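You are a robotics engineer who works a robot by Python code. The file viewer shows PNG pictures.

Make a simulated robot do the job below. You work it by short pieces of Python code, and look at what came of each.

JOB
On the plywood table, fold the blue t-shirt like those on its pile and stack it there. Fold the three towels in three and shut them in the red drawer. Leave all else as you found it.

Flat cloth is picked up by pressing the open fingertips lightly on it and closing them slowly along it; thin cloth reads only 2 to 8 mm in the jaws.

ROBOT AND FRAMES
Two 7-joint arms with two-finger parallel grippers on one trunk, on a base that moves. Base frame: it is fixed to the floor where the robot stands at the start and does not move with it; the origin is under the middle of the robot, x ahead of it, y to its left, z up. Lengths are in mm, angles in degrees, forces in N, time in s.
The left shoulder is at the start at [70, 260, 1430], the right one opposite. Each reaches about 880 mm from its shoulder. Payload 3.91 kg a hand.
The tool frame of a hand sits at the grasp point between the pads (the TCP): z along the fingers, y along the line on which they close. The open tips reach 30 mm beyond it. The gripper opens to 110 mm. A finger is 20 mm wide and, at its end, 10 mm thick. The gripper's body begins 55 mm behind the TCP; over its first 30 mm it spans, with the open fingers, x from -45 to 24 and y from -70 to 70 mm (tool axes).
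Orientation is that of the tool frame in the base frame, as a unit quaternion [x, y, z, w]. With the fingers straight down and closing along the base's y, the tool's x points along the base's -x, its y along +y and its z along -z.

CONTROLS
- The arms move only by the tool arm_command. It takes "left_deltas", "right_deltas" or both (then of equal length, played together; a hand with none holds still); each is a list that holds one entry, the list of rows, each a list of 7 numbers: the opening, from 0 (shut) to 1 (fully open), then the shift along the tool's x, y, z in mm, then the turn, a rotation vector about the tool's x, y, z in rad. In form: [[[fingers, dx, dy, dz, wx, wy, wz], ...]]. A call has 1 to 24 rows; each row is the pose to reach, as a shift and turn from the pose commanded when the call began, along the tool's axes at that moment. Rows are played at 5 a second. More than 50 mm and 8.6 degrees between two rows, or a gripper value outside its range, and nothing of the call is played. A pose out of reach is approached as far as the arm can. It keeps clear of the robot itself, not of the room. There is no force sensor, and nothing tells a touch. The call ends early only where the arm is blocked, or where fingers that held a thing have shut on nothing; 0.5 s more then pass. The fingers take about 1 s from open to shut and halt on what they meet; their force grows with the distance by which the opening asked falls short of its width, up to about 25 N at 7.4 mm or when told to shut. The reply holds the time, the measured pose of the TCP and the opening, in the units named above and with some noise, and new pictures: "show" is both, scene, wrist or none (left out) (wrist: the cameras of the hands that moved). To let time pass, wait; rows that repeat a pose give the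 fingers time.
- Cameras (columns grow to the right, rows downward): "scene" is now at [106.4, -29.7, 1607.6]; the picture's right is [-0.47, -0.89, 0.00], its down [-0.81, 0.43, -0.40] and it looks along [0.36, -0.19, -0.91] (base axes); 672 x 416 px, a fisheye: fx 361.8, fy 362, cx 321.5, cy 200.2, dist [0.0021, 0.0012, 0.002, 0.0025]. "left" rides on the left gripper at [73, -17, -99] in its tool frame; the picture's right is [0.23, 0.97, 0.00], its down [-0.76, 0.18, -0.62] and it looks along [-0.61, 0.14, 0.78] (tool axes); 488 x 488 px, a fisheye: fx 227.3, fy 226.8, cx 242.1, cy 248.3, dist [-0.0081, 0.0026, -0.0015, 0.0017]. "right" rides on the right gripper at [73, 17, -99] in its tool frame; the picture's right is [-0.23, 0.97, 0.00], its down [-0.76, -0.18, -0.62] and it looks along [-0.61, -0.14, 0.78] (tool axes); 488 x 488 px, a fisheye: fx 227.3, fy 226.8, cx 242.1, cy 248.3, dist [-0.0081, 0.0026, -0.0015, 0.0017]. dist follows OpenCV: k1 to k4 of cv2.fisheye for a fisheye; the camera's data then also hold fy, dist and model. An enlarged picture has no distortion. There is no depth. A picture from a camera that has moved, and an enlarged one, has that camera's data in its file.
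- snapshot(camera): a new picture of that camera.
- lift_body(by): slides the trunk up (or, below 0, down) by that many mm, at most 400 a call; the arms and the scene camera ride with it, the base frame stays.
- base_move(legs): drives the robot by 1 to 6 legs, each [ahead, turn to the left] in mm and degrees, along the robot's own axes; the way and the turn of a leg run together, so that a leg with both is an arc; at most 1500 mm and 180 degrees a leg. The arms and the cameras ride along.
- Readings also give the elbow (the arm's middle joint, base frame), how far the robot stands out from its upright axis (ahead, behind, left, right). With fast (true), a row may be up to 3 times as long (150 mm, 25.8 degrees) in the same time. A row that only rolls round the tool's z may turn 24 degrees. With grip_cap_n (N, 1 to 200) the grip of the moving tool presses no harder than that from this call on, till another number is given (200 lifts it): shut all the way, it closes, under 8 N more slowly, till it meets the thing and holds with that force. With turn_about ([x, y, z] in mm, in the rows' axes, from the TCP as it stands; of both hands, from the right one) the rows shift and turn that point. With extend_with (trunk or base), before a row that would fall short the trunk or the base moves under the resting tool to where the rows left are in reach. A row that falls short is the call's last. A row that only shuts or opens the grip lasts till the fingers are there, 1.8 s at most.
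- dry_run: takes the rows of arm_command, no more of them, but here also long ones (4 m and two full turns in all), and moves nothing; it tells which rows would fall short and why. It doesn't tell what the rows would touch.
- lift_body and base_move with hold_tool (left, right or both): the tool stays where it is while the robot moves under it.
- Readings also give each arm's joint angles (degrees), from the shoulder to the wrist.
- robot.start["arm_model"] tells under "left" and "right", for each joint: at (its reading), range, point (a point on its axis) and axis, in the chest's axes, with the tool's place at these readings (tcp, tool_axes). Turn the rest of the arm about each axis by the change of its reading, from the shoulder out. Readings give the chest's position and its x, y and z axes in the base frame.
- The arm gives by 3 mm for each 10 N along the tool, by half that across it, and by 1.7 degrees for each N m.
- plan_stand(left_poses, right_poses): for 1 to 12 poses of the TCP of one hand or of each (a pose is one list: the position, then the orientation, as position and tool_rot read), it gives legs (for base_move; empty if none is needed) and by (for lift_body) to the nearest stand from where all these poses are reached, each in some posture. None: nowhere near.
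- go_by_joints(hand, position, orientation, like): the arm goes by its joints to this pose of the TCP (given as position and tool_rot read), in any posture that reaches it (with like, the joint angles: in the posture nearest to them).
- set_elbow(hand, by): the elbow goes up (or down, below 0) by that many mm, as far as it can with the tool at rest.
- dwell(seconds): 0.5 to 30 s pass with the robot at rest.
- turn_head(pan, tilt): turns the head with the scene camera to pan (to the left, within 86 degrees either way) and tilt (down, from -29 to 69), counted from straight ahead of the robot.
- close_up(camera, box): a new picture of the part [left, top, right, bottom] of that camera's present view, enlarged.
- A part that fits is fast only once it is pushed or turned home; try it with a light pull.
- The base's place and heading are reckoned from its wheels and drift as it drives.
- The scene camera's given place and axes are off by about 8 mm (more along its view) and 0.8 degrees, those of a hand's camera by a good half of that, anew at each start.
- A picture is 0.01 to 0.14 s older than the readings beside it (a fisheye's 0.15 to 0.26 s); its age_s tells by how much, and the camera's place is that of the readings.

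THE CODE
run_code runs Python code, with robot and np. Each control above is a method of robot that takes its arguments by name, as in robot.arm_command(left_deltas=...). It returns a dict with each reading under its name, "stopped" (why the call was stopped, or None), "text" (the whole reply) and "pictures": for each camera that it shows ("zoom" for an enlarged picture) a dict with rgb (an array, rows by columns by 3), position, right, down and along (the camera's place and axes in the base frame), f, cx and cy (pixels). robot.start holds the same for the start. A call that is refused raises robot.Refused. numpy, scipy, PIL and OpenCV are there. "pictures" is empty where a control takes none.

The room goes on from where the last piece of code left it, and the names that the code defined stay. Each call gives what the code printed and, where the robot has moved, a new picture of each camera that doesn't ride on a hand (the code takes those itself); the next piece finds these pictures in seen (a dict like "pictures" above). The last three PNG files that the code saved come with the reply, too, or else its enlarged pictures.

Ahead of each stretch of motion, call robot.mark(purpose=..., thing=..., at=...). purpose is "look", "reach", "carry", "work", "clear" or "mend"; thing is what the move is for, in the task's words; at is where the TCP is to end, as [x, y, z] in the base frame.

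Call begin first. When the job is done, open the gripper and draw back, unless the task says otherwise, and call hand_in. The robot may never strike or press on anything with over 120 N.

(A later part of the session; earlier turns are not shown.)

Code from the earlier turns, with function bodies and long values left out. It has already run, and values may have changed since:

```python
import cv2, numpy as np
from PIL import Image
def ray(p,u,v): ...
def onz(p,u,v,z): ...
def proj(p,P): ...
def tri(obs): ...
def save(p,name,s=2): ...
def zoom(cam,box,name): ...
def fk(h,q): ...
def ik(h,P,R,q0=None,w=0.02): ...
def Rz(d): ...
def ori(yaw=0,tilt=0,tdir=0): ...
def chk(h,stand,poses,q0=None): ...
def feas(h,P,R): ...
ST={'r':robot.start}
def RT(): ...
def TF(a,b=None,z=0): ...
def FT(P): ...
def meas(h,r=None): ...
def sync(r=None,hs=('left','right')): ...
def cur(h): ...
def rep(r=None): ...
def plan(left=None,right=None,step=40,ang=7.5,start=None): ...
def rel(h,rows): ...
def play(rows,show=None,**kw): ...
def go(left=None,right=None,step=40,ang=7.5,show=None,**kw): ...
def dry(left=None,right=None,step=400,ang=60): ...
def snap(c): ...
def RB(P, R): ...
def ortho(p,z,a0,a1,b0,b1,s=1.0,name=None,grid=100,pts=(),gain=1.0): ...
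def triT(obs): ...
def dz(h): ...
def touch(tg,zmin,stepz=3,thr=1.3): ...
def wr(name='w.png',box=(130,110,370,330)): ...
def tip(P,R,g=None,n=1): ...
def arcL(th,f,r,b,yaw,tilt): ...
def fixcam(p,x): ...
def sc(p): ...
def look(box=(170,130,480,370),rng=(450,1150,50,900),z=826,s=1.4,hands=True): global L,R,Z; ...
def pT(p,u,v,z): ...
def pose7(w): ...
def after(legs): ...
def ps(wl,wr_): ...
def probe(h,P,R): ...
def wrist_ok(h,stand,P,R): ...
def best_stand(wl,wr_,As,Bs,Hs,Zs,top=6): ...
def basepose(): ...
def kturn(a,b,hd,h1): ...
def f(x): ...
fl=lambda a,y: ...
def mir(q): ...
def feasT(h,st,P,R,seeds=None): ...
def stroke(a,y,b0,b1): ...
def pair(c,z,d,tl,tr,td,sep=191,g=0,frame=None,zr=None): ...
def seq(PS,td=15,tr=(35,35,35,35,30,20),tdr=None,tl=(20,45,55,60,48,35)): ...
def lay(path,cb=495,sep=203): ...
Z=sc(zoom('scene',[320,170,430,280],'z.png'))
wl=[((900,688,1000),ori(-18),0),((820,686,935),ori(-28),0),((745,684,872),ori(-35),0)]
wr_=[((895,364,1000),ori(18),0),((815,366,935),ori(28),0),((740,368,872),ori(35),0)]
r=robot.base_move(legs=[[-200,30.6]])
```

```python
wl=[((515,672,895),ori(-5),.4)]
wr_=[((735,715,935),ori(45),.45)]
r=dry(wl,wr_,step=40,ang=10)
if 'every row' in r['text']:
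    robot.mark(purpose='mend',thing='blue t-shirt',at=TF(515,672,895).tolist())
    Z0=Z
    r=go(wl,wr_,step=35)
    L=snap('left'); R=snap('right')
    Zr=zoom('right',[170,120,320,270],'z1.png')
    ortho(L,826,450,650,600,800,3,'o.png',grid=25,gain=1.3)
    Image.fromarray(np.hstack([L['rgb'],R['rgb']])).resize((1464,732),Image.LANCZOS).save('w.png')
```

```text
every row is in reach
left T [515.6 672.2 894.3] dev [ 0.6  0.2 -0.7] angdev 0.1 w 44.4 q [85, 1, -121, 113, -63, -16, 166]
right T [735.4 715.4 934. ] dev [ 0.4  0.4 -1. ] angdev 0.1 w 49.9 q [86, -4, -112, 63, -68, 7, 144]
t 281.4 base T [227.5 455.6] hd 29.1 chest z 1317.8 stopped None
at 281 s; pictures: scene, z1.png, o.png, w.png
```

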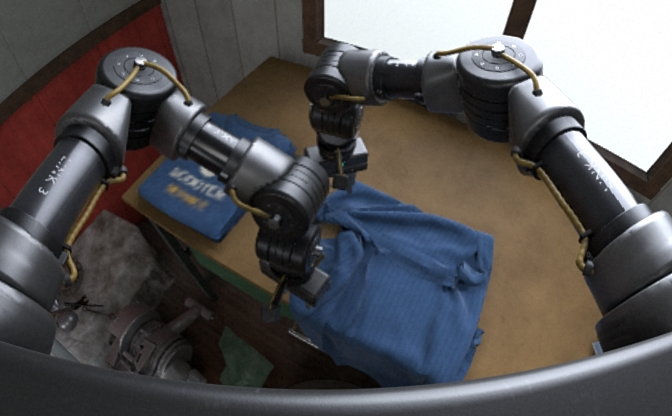

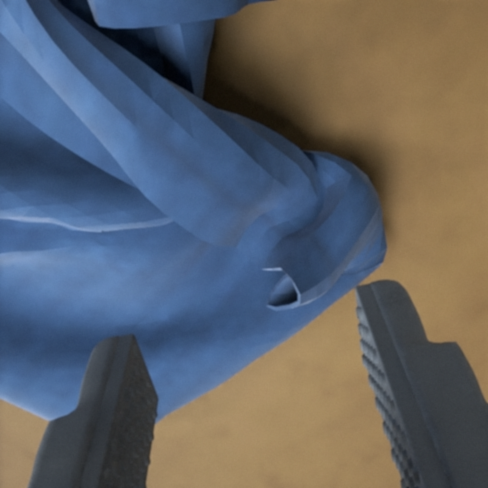

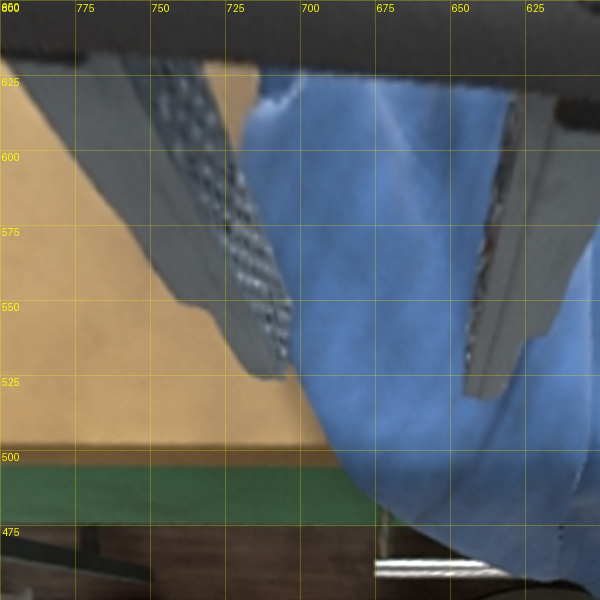

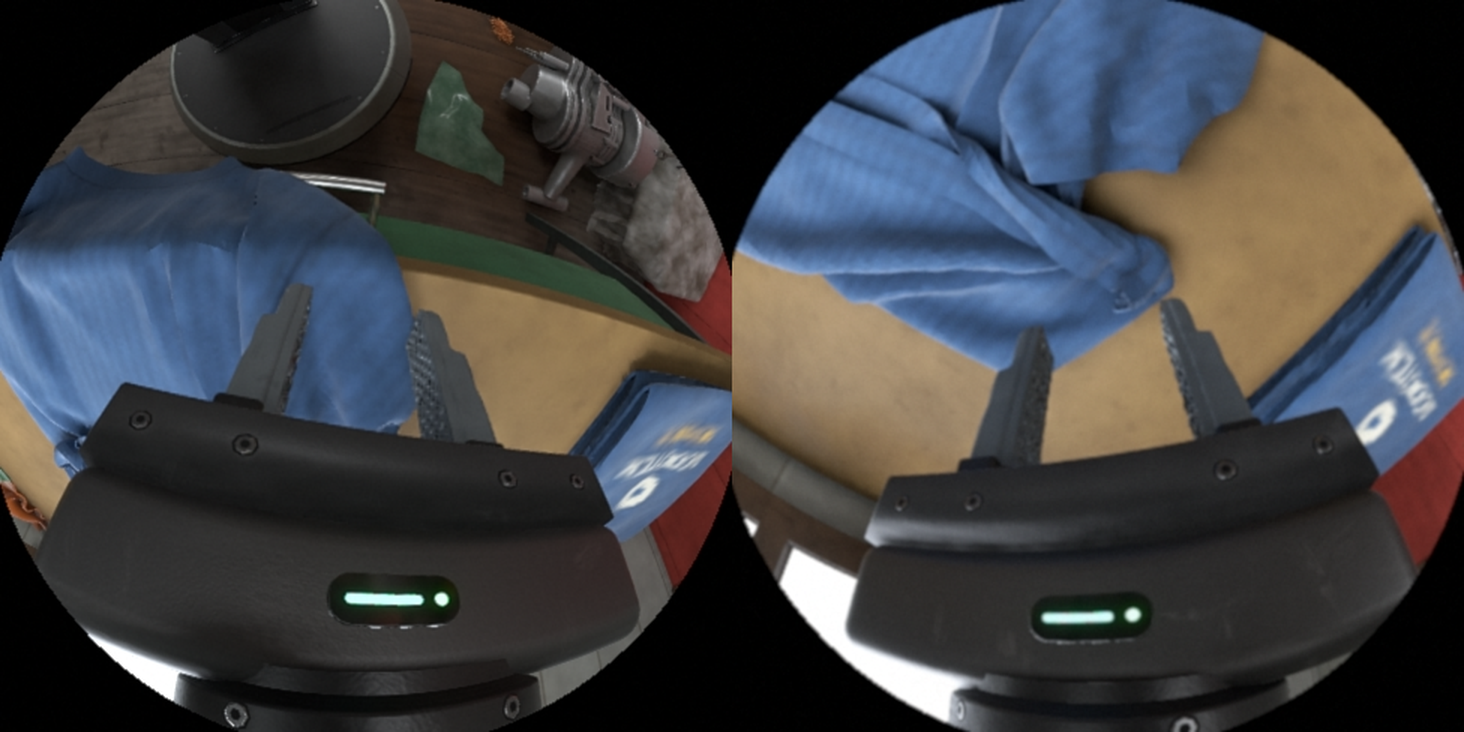

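```python
Image.fromarray(Z0['rgb'][60:190,290:420]).resize((910,910),Image.LANCZOS).save('z.png')
for a,b in (((357,99),(272,270)),((352,99),(300,303)),((357,106),(268,303)),((319,122),(385,255))):
    print(triT([(Z0,*a),(Zr,*b)]))
```

```text
(array([737.7, 732. , 851.2]), array([2., 2.]))
(array([748.9, 748. , 831.5]), array([3.3, 3.3]))
(array([784.6, 761.6, 762.5]), array([2.8, 2.8]))
(array([724. , 770.7, 809.5]), array([4.1, 4.1]))
at 281 s; pictures: z.png
```

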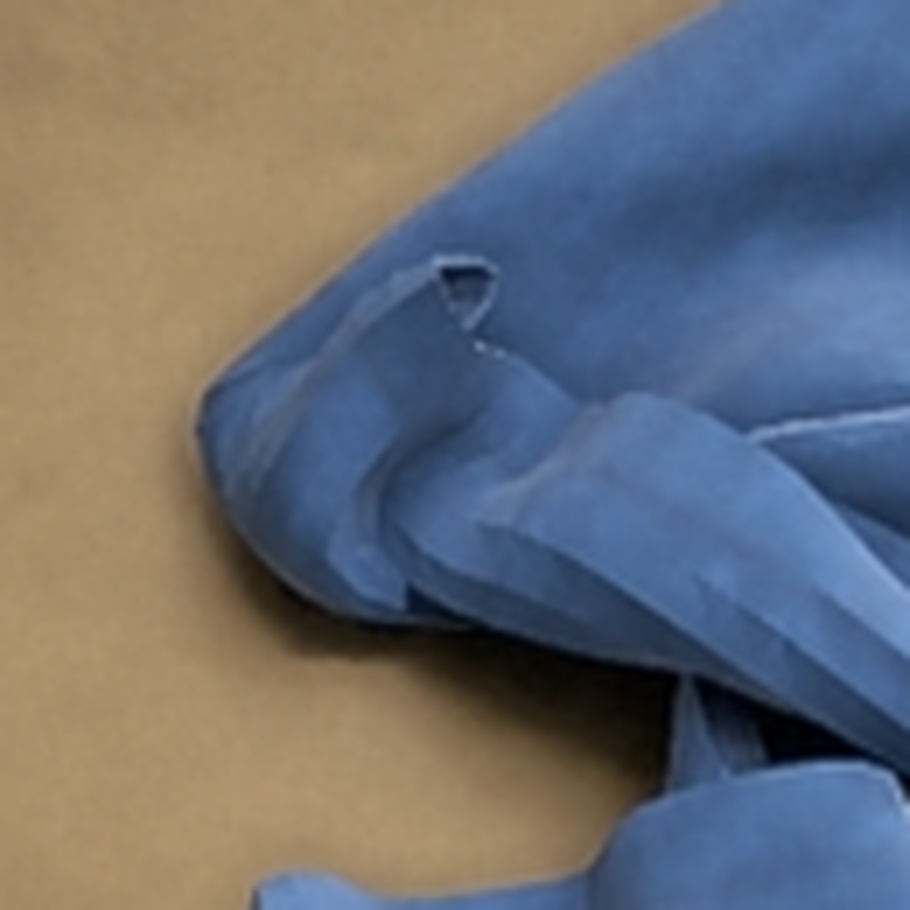

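```python
pl=np.array([516,673,851.5])
wl=[(pl+[0,0,14],ori(-8),.345),(pl,None,None,2)]
wr_=[((731,736,905),ori(32),.45),((730,738,890),ori(25),.45)]
r=go(wl,wr_,step=20)
Zr2=zoom('right',[170,120,320,270],'z1.png')
R=snap('right'); ortho(R,848,670,800,670,800,5,'o.png',grid=10,gain=1.5);
```

```text
left T [517.3 673.2 852.4] dev [1.3 0.2 0.9] angdev 0.2 w 37.4 q [78, 2, -120, 107, -63, -20, 156]
right T [730.9 737.6 889.1] dev [ 0.9 -0.4 -0.9] angdev 0.1 w 49.9 q [79, -11, -112, 47, -68, 5, 155]
t 282.7 base T [227.7 455.6] hd 29.1 chest z 1317.2 stopped None
at 283 s; pictures: scene, z1.png, o.png
```

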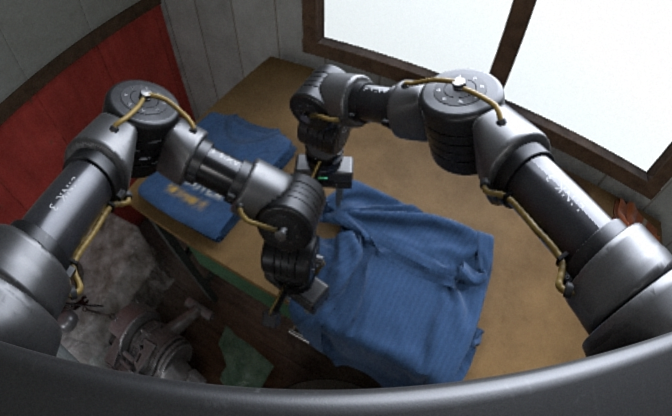

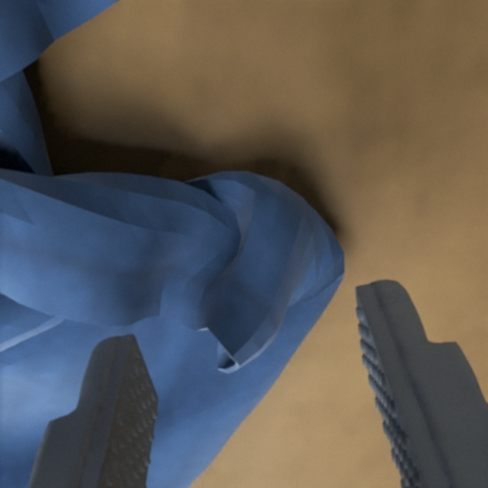

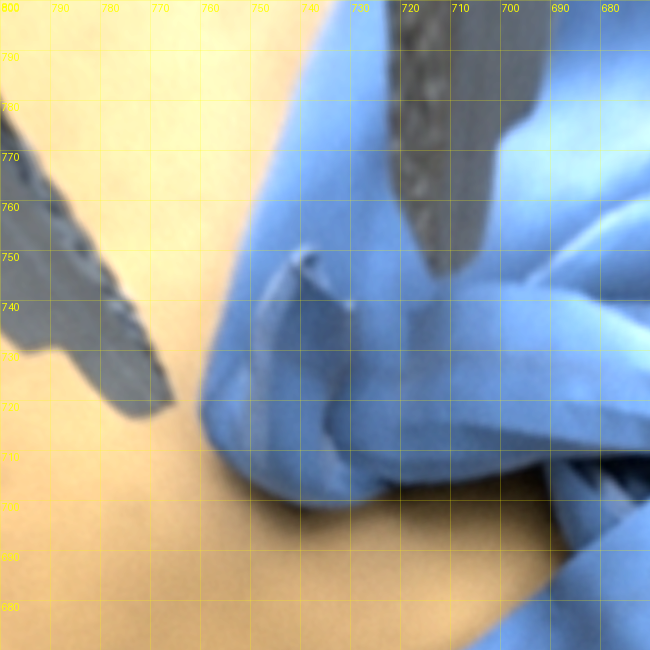

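```python
for a,b in (((268,306),(220,371)),((300,303),(238,366)),((266,268),(200,330)),((303,151),(188,181)),((385,258),(343,272))):
    print(triT([(Zr,*a),(Zr2,*b)]))
```

```text
(array([750.9, 737.6, 847.1]), array([0.5, 0.5]))
(array([738. , 739.7, 863.1]), array([0.4, 0.4]))
(array([741. , 730.3, 844.6]), array([0.5, 0.5]))
(array([707. , 721.2, 835.9]), array([0.2, 0.2]))
(array([719.5, 762.8, 839.8]), array([0.7, 0.7]))
at 283 s; pictures: none, as the robot has not moved
```

```python
pr=np.array([738,739,870.])
r=go([(pl,None,None,2),(pl+[0,-10,0],None,0,8),(pl+[0,-10,0],None,0,1),(pl+[0,-5,70],None,0,3)],[(pr,None,.42,2),(pr+[3,-8,-1],None,0,8),(pr+[3,-8,-1],None,0,1),(pr+[25,-30,80],ori(35),0,3)])
look(box=(200,150,440,390),rng=(450,950,280,860),z=828,s=1.7)
```

```text
left T [516.9 668.4 921.3] dev [ 0.9  0.4 -0.2] angdev 0.2 w 4.1 q [85, 2, -115, 116, -69, -15, 165]
right T [763.9 709.4 949.3] dev [ 0.9  0.4 -0.7] angdev 0.3 w 3.4 q [87, -3, -111, 58, -71, 8, 148]
t 286.6 base T [227.6 455.6] hd 29.1 chest z 1317.6 stopped None
at 287 s; pictures: scene, z.png, o.png, w.png
```

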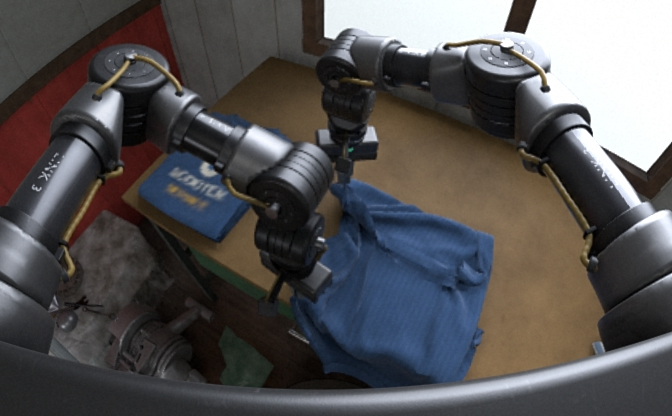

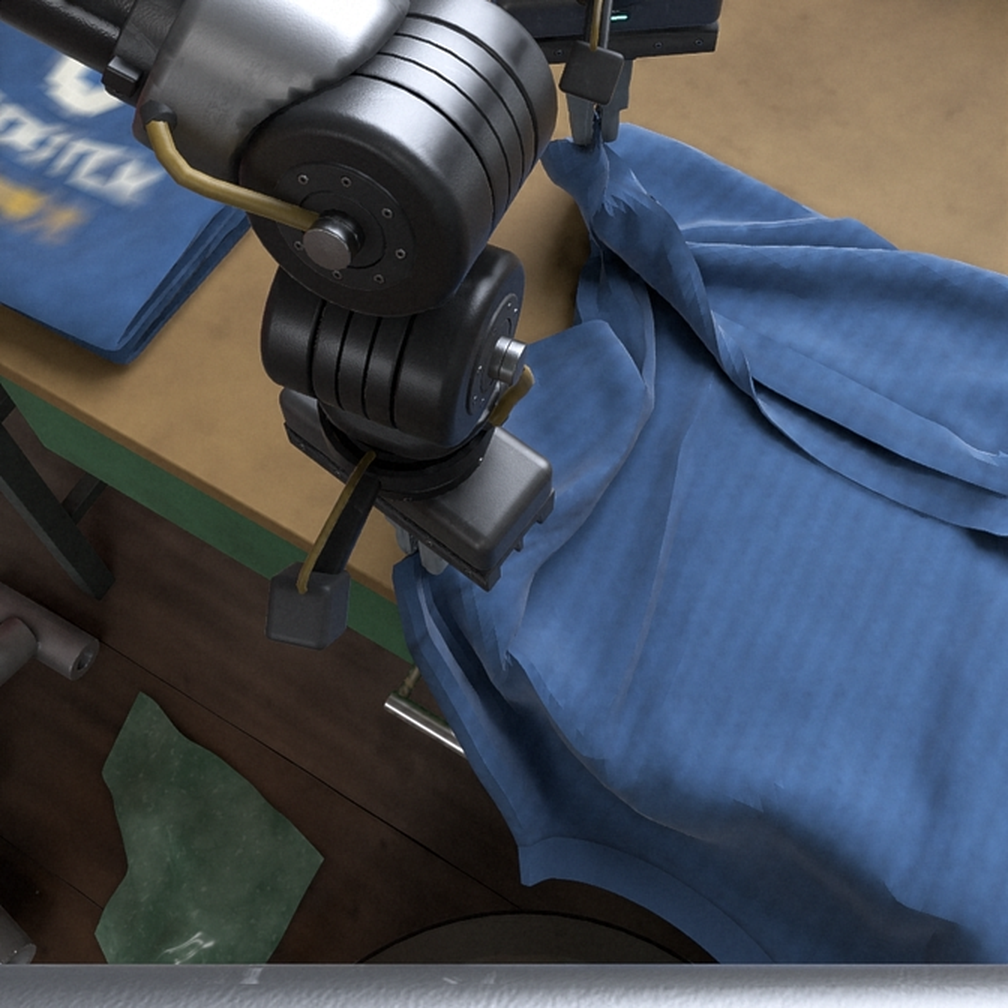

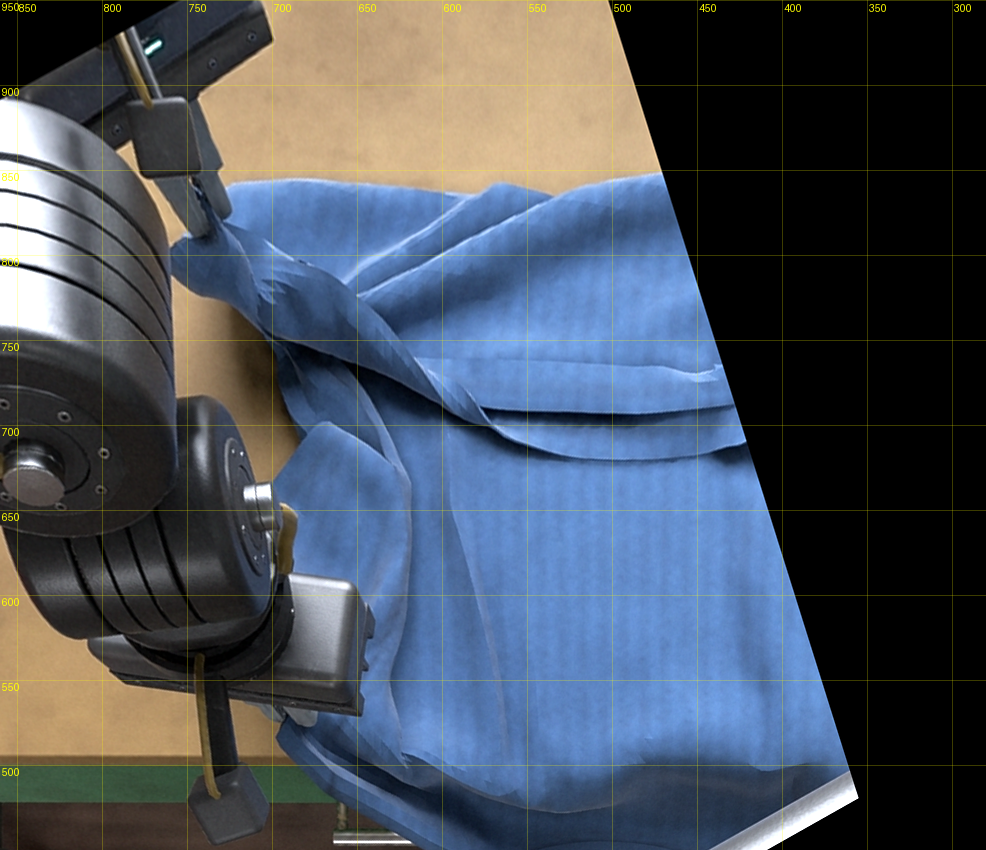

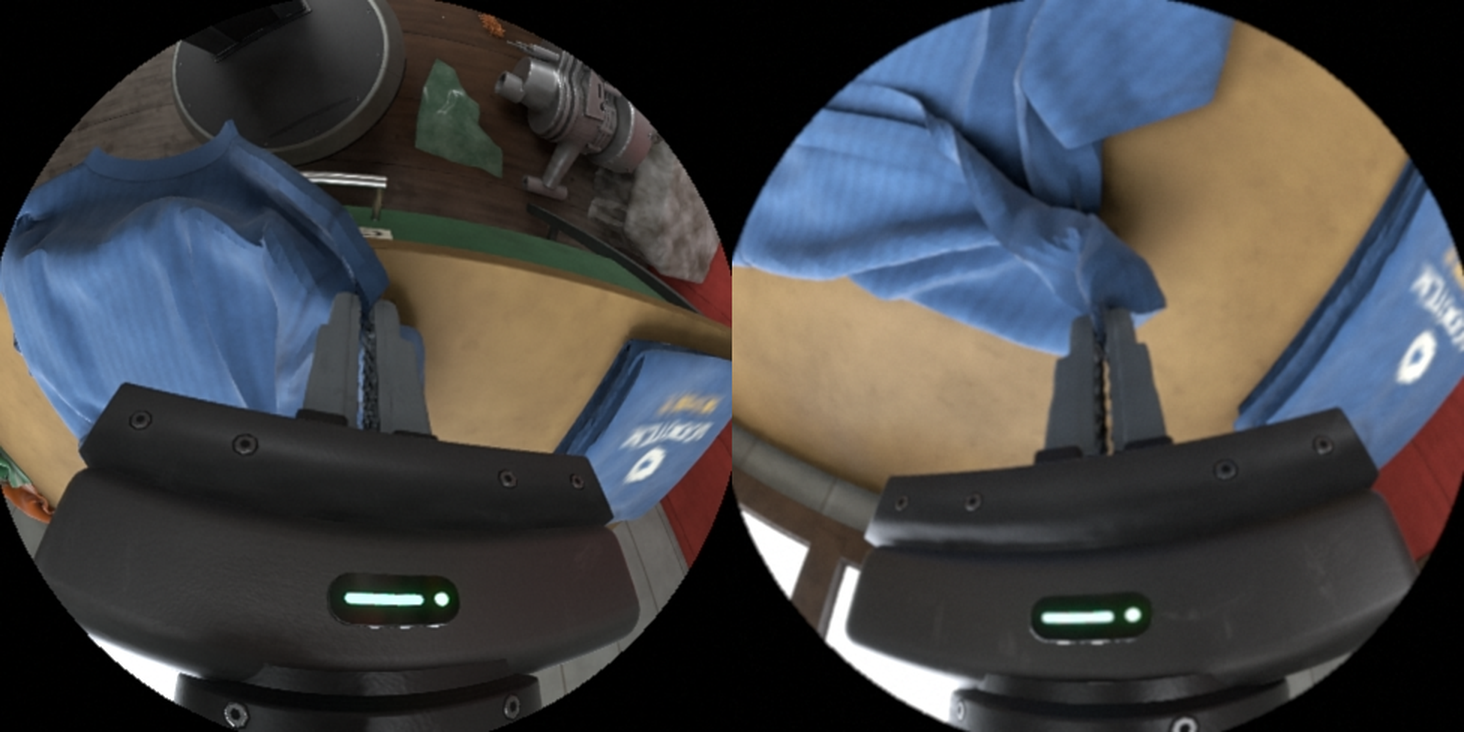

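```python
def rb(x,y,z,yaw,tilt=0,td=0,g=0): return RB((x,y,z),ori(yaw,tilt,td))+(g,)
wl=[rb(370,130,1060,-52),rb(375,250,1180,-75),rb(380,315,1240,-90,5)]
wr_=[rb(640,-120,1090,35),rb(540,-220,1200,80),rb(380,-255,1240,115,5)]
r=dry(wl,wr_,step=45,ang=10)
if 'every row' in r['text']:
    robot.mark(purpose='mend',thing='blue t-shirt',at=TF(450,730,1240).tolist())
    r=go(wl,wr_,step=30,ang=7)
    S=snap('scene'); save(S,'s0.png',1.5)
    r=robot.base_move(legs=[[-170,-29.5]]); sync(r); rep()
    S=snap('scene'); save(S,'s.png',2)
```

```text
every row is in reach
!!! STOP t: 292.1
left_position: [677.5, 737.6, 1240.0]
left_tool_rot: [0.638, 0.769, 0.035, 0.028]
left_width: 0.0
left_joint angles: [146.1, 48.7, -121.0, 137.6, -72.9, 28.5, 84.0]
left_elbow: [496.0, 917.0, 1532.0]
right_position: [782.4, 178.2, 1239.4]
right_tool_rot: [0.887, -0.459, 0.034, -0.027]
right_width: 3.4
right_joint angles: [139.0, 40.4, -110.4, 138.8, -71.0, 28.6, 72.6]
right_elbow: [729.0, -67.0, 1541.0]
left joints allow a turn about the tool's z of: [250.0, -80.0]
right joints allow a turn about the tool's z of: [100.0, -240.0]
trunk travel left (down, up): [-827.0, 113.0]
robot x, y, heading: [361.1, 359.2, 10.5]
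stands out: [430.0, 280.0, 600.0, 560.0]
chest position: [364.0, 356.2, 1316.8]
chest axes: [[0.9826, 0.1857, 0.0004], [-0.1857, 0.9826, -0.0002], [-0.0004, 0.0001, 1.0]]
head pan, tilt: [0.0, 55.0]
stopped in row 19 (left hand): the held thing left the tool; the commanded pose is now the measured one
left T [ 406.8  915.2 1240. ] dev [ 0.4 -0.5  0. ] angdev 0.2 w 0.0 q [146, 49, -121, 138, -73, 28, 84]
right T [ 684.7  418.4 1239.4] dev [ 1.1  0.9 -0.6] angdev 0.2 w 3.4 q [139, 40, -110, 139, -71, 29, 73]
t 292.1 base T [227.7 455.6] hd 29.1 chest z 1316.8 stopped stopped in row 19 (left hand): the held thing left the tool; the commanded pose is now the measured one
left T [ 443.9  725.9 1239.3] dev [0. 0. 0.] angdev 0.0 w 0.0 q [146, 49, -121, 138, -73, 28, 84]
right T [ 444.6  156.3 1239. ] dev [0. 0. 0.] angdev 0.0 w 3.1 q [139, 40, -110, 139, -71, 29, 72]
t 295.8 base T [ 64.1 406.7] hd 0.2 chest z 1316.8 stopped None
at 296 s; pictures: scene, s0.png, s.png
```

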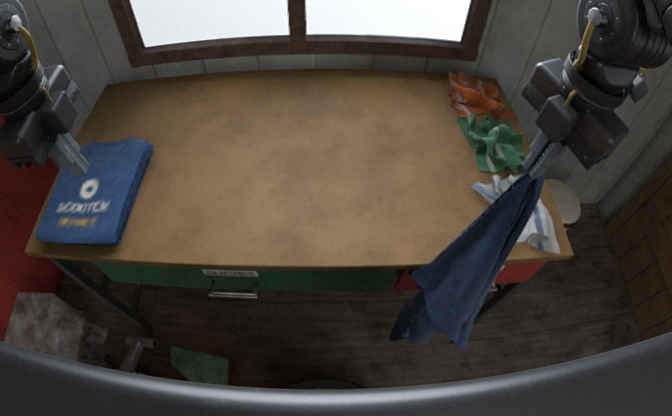

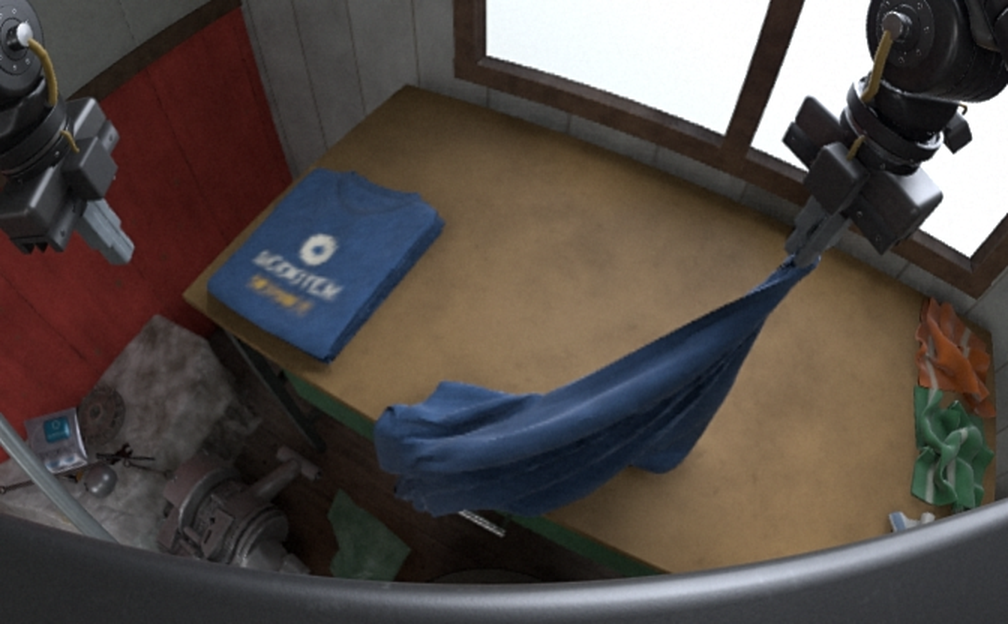

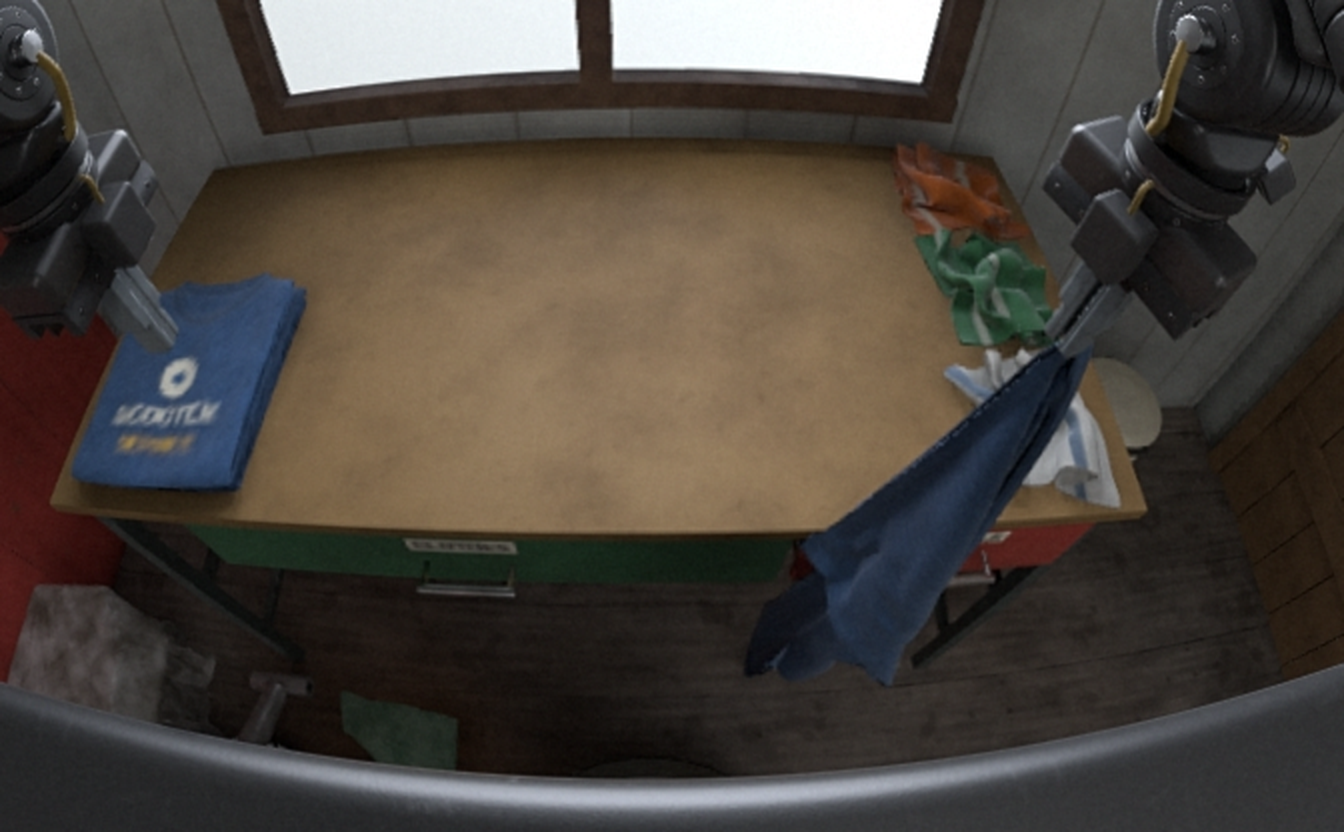

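```python
Z=sc(zoom('scene',[365,165,555,355],'z.png'))
Image.fromarray(Z['rgb']).resize((1008,1008),Image.LANCZOS).point(lambda v:min(255,int(v*1.6))).save('z.png')
L=snap('left'); R=snap('right')
Image.fromarray(np.hstack([L['rgb'],R['rgb']])).resize((1464,732),Image.LANCZOS).save('w.png')
```

```text
at 301 s; pictures: z.png, w.png
```

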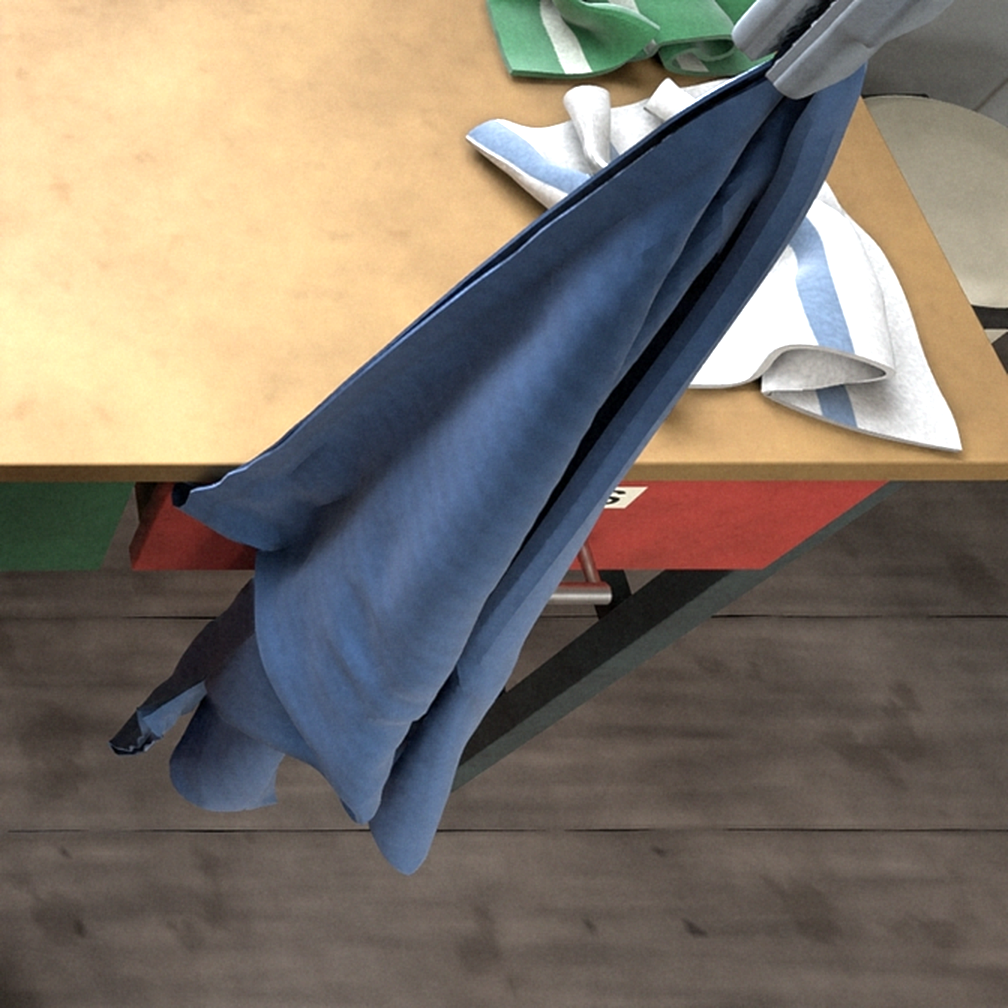

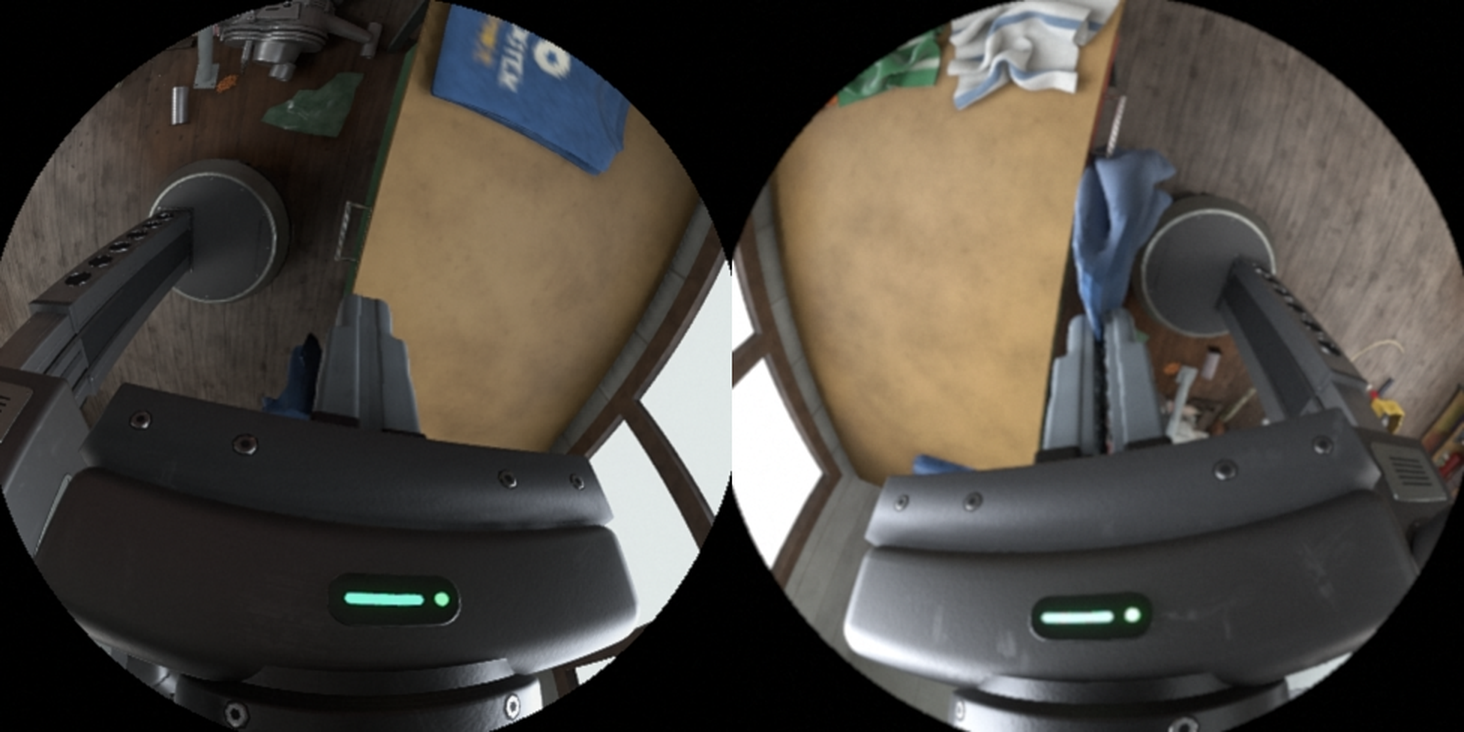

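```python
def bright(p,name,g=0.6,size=None):
    im=(255*(p['rgb']/255.)**g).astype(np.uint8); I=Image.fromarray(im)
    if size: I=I.resize((size,size),Image.LANCZOS)
    I.save(name)
Z1=sc(robot.close_up(camera='scene',box=[368,255,468,355])['pictures']['zoom']); bright(Z1,'z1.png',0.6,1008)
Z2=robot.close_up(camera='right',box=[205,85,325,205])['pictures']['zoom']; bright(Z2,'z2.png',0.8,976)
```

```text
at 301 s; pictures: z1.png, z2.png
```

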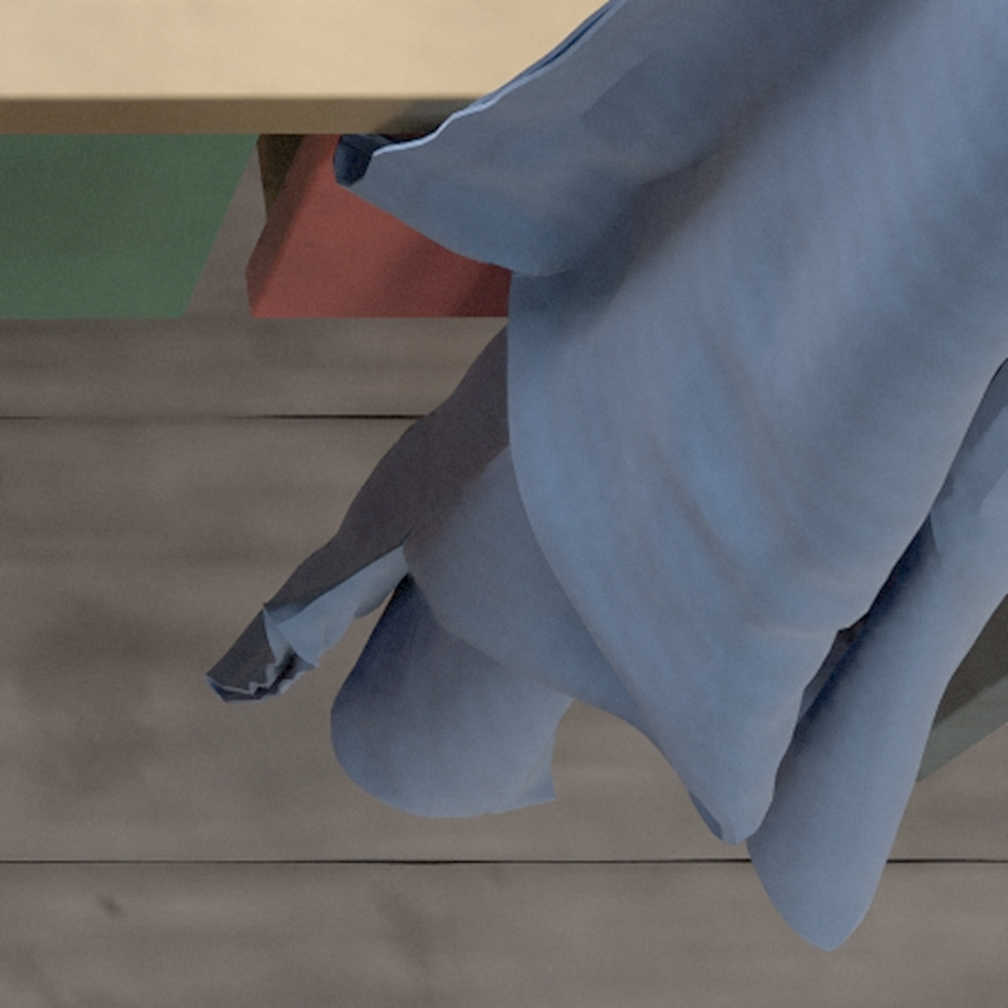

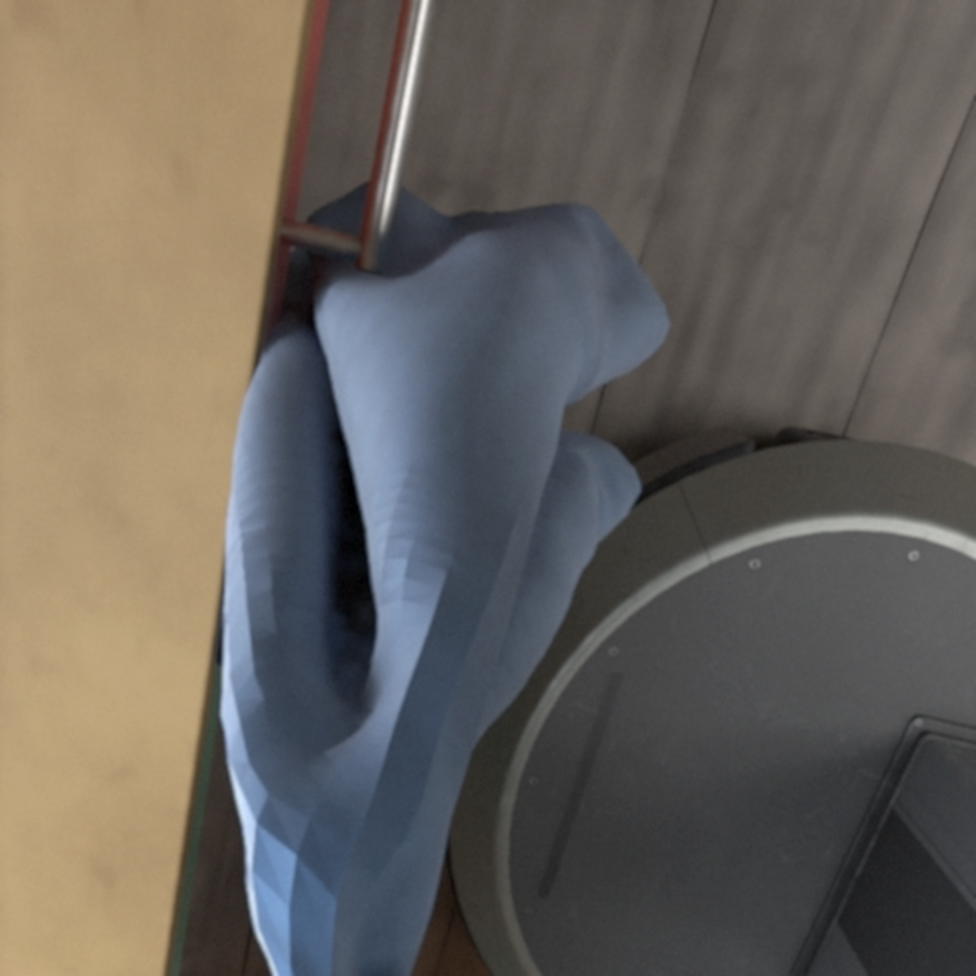

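```python
def cand(x,y,z,yr,td,tl):
    rt=tip((x,y,z),ori(yr),0); Rl=ori(td,tl,td); 
    neck=np.array([x,y,z-17.]); lt=(neck-16*Rl[:,2],Rl,.55,1); lp=(neck-90*Rl[:,2],Rl,.55,1)
    f=lambda w:RB(w[0],w[1])+(w[2],)
    return f(lp),f(lt),f(rt)
for x,y,z in ((400,-40,1300),(400,-60,1210),(420,-80,1350)):
  for td,tl in ((-70,75),(-85,75),(-85,60),(-60,85)):
    lp,lt,rt=cand(x,y,z,35,td,tl)
    print(x,y,z,td,tl,end=' '); r=dry([lp,lt],[rt,rt],step=60,ang=15)
```

```text
400 -40 1300 -70 75 left hand would fall short: row 4, 5, 6, 7, 8 (row 4: joint 4 at its end (1 is at the shoulder); short by 30.0 mm and 8.0 degrees; another posture of the arm reaches the last pose; with extend_with the robot looks for a place from which the rows are in reach)
400 -40 1300 -85 75 every row is in reach
400 -40 1300 -85 60 every row is in reach
400 -40 1300 -60 85 left hand would fall short: row 3, 4, 5, 6, 7, 8 (row 3: joint 3, 4 at its end (1 is at the shoulder); short by 43.0 mm and 13.0 degrees; the last pose is in reach with the trunk moved by 100.0 mm; with extend_with the robot looks for a place from which the rows are in reach)
400 -60 1210 -70 75 left hand would fall short: row 3, 4, 5, 6, 7, 8 (row 3: joint 3, 4 at its end (1 is at the shoulder); short by 13.0 mm and 3.0 degrees; another posture of the arm reaches the last pose; with extend_with the robot looks for a place from which the rows are in reach)
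400 -60 1210 -85 75 every row is in reach
400 -60 1210 -85 60 every row is in reach
400 -60 1210 -60 85 left hand would fall short: row 2, 3, 4, 5, 6, 7, 8 (row 2: joint 3, 4 at its end (1 is at the shoulder); short by 15.0 mm and 5.0 degrees; another posture of the arm reaches the last pose; with extend_with the robot looks for a place from which the rows are in reach)
420 -80 1350 -70 75 every row is in reach
420 -80 1350 -85 75 every row is in reach
420 -80 1350 -85 60 every row is in reach
420 -80 1350 -60 85 left hand would fall short: row 3, 4, 5, 6, 7, 8 (row 3: joint 3, 4 at its end (1 is at the shoulder); short by 9.0 mm and 3.0 degrees; another posture of the arm reaches the last pose; with extend_with the robot looks for a place from which the rows are in reach)
at 301 s; pictures: scene
```

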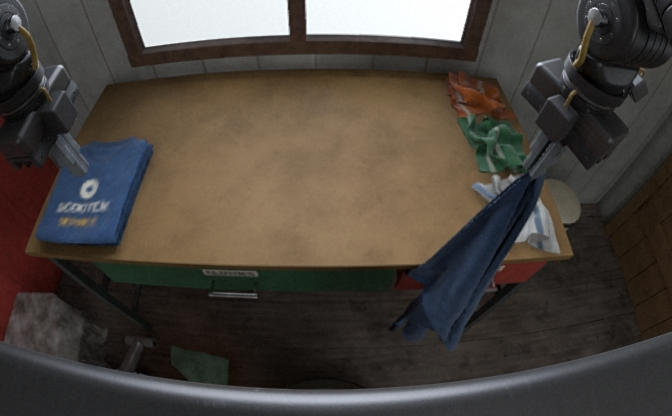

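```python
lp,lt,rt=cand(375,-55,1330,38,-85,70)
r=dry([lp,lt],[rt,rt],step=40,ang=10)
if 'every row' in r['text']:
    robot.mark(purpose='mend',thing='blue t-shirt',at=TF(lt[0]).tolist())
    r=go([lp],[rt],step=25,ang=6)
    S=snap('scene'); bright(S,'s.png',0.75)
    L=snap('left'); R=snap('right')
    Image.fromarray(np.hstack([L['rgb'],R['rgb']])).resize((1464,732),Image.LANCZOS).save('w.png')
```

```text
every row is in reach
left T [ 430.6  437.5 1344.4] dev [-1.1  0.2  0.6] angdev 0.1 w 61.0 q [121, 46, -101, 140, -13, -1, 114]
right T [ 438.6  352.8 1360.7] dev [-0.7 -0.2  0.7] angdev 0.2 w 3.1 q [144, 11, -97, 110, -72, 51, 156]
t 303.9 base T [ 64.2 406.7] hd 0.2 chest z 1317.5 stopped None
at 306 s; pictures: scene, s.png, w.png
```

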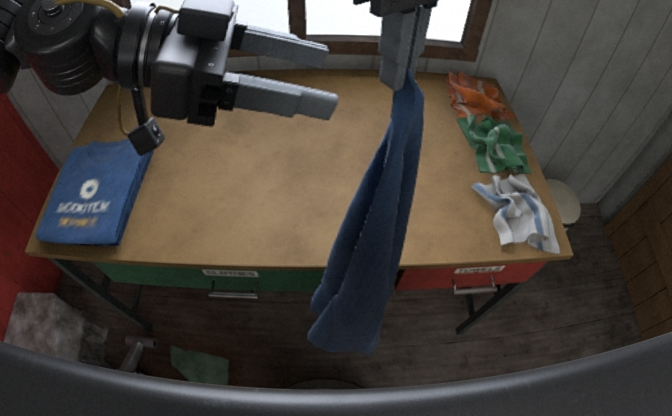

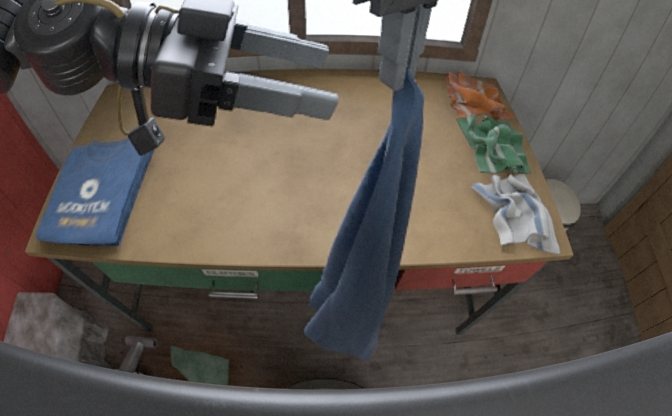

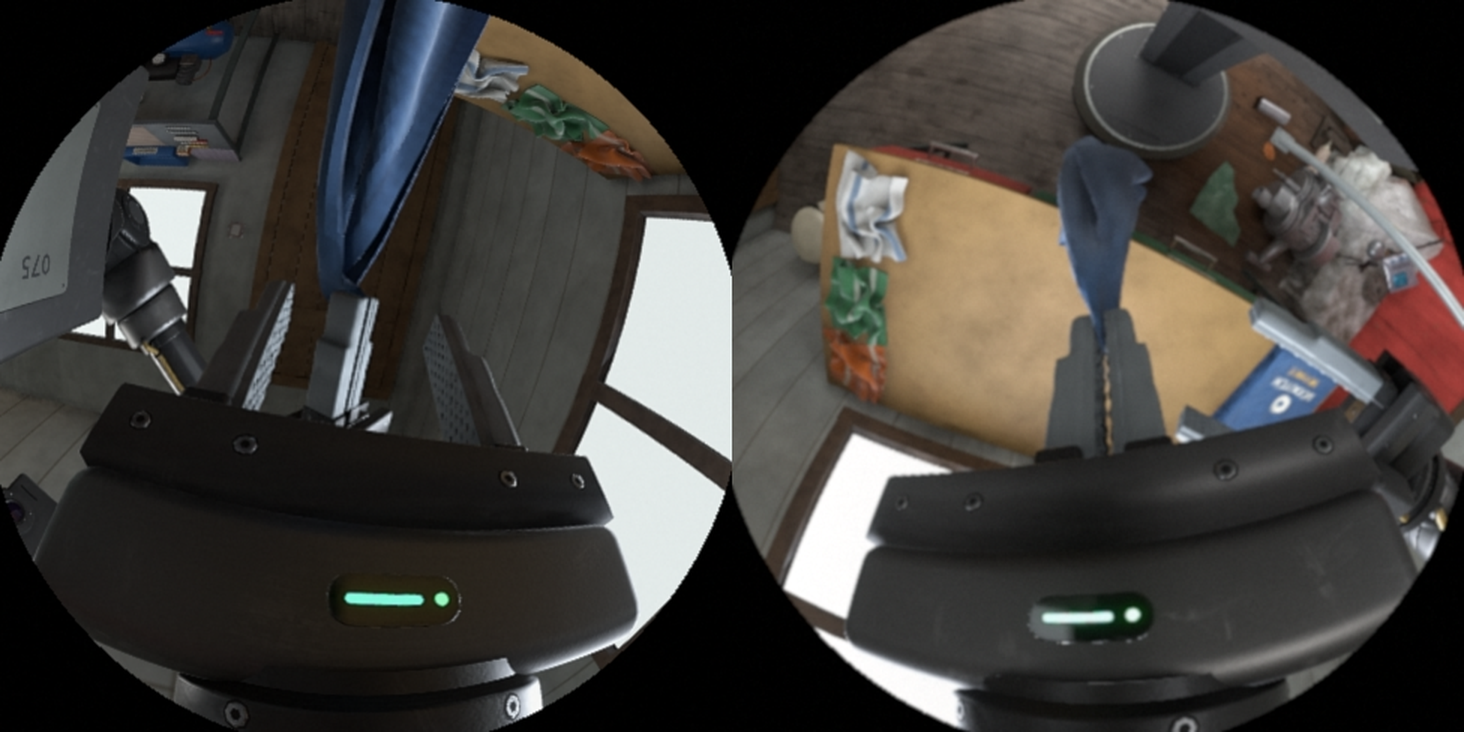

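```python
Rl=ori(-85,70,-85); neck=np.array([371,-62,1307.])
w=RB(neck-14*Rl[:,2],Rl)
r=dry([w+(.5,)],None,step=30)
if 'every row' in r['text']:
    r=go([w+(.5,),w+(0,),w+(0,)],None,step=25)
    print(ST['r']['left_width'])
    S=snap('scene'); Z=zoom('scene',[330,30,470,170],'z.png')
    L=snap('left'); R=snap('right')
    Image.fromarray(np.hstack([L['rgb'],R['rgb']])).resize((1464,732),Image.LANCZOS).save('w.png')
```

```text
every row is in reach
left T [ 431.3  358.5 1311.4] dev [-3.  -0.6 -0.4] angdev 0.6 w 5.0 q [115, 30, -101, 137, -11, -13, 113]
right T [ 440.8  352.6 1360.8] dev [ 1.4 -0.4  0.8] angdev 0.7 w 3.4 q [144, 11, -98, 110, -72, 50, 155]
t 312.1 base T [ 64.2 406.7] hd 0.2 chest z 1316.5 stopped None
5.0
at 314 s; pictures: scene, z.png, w.png
```

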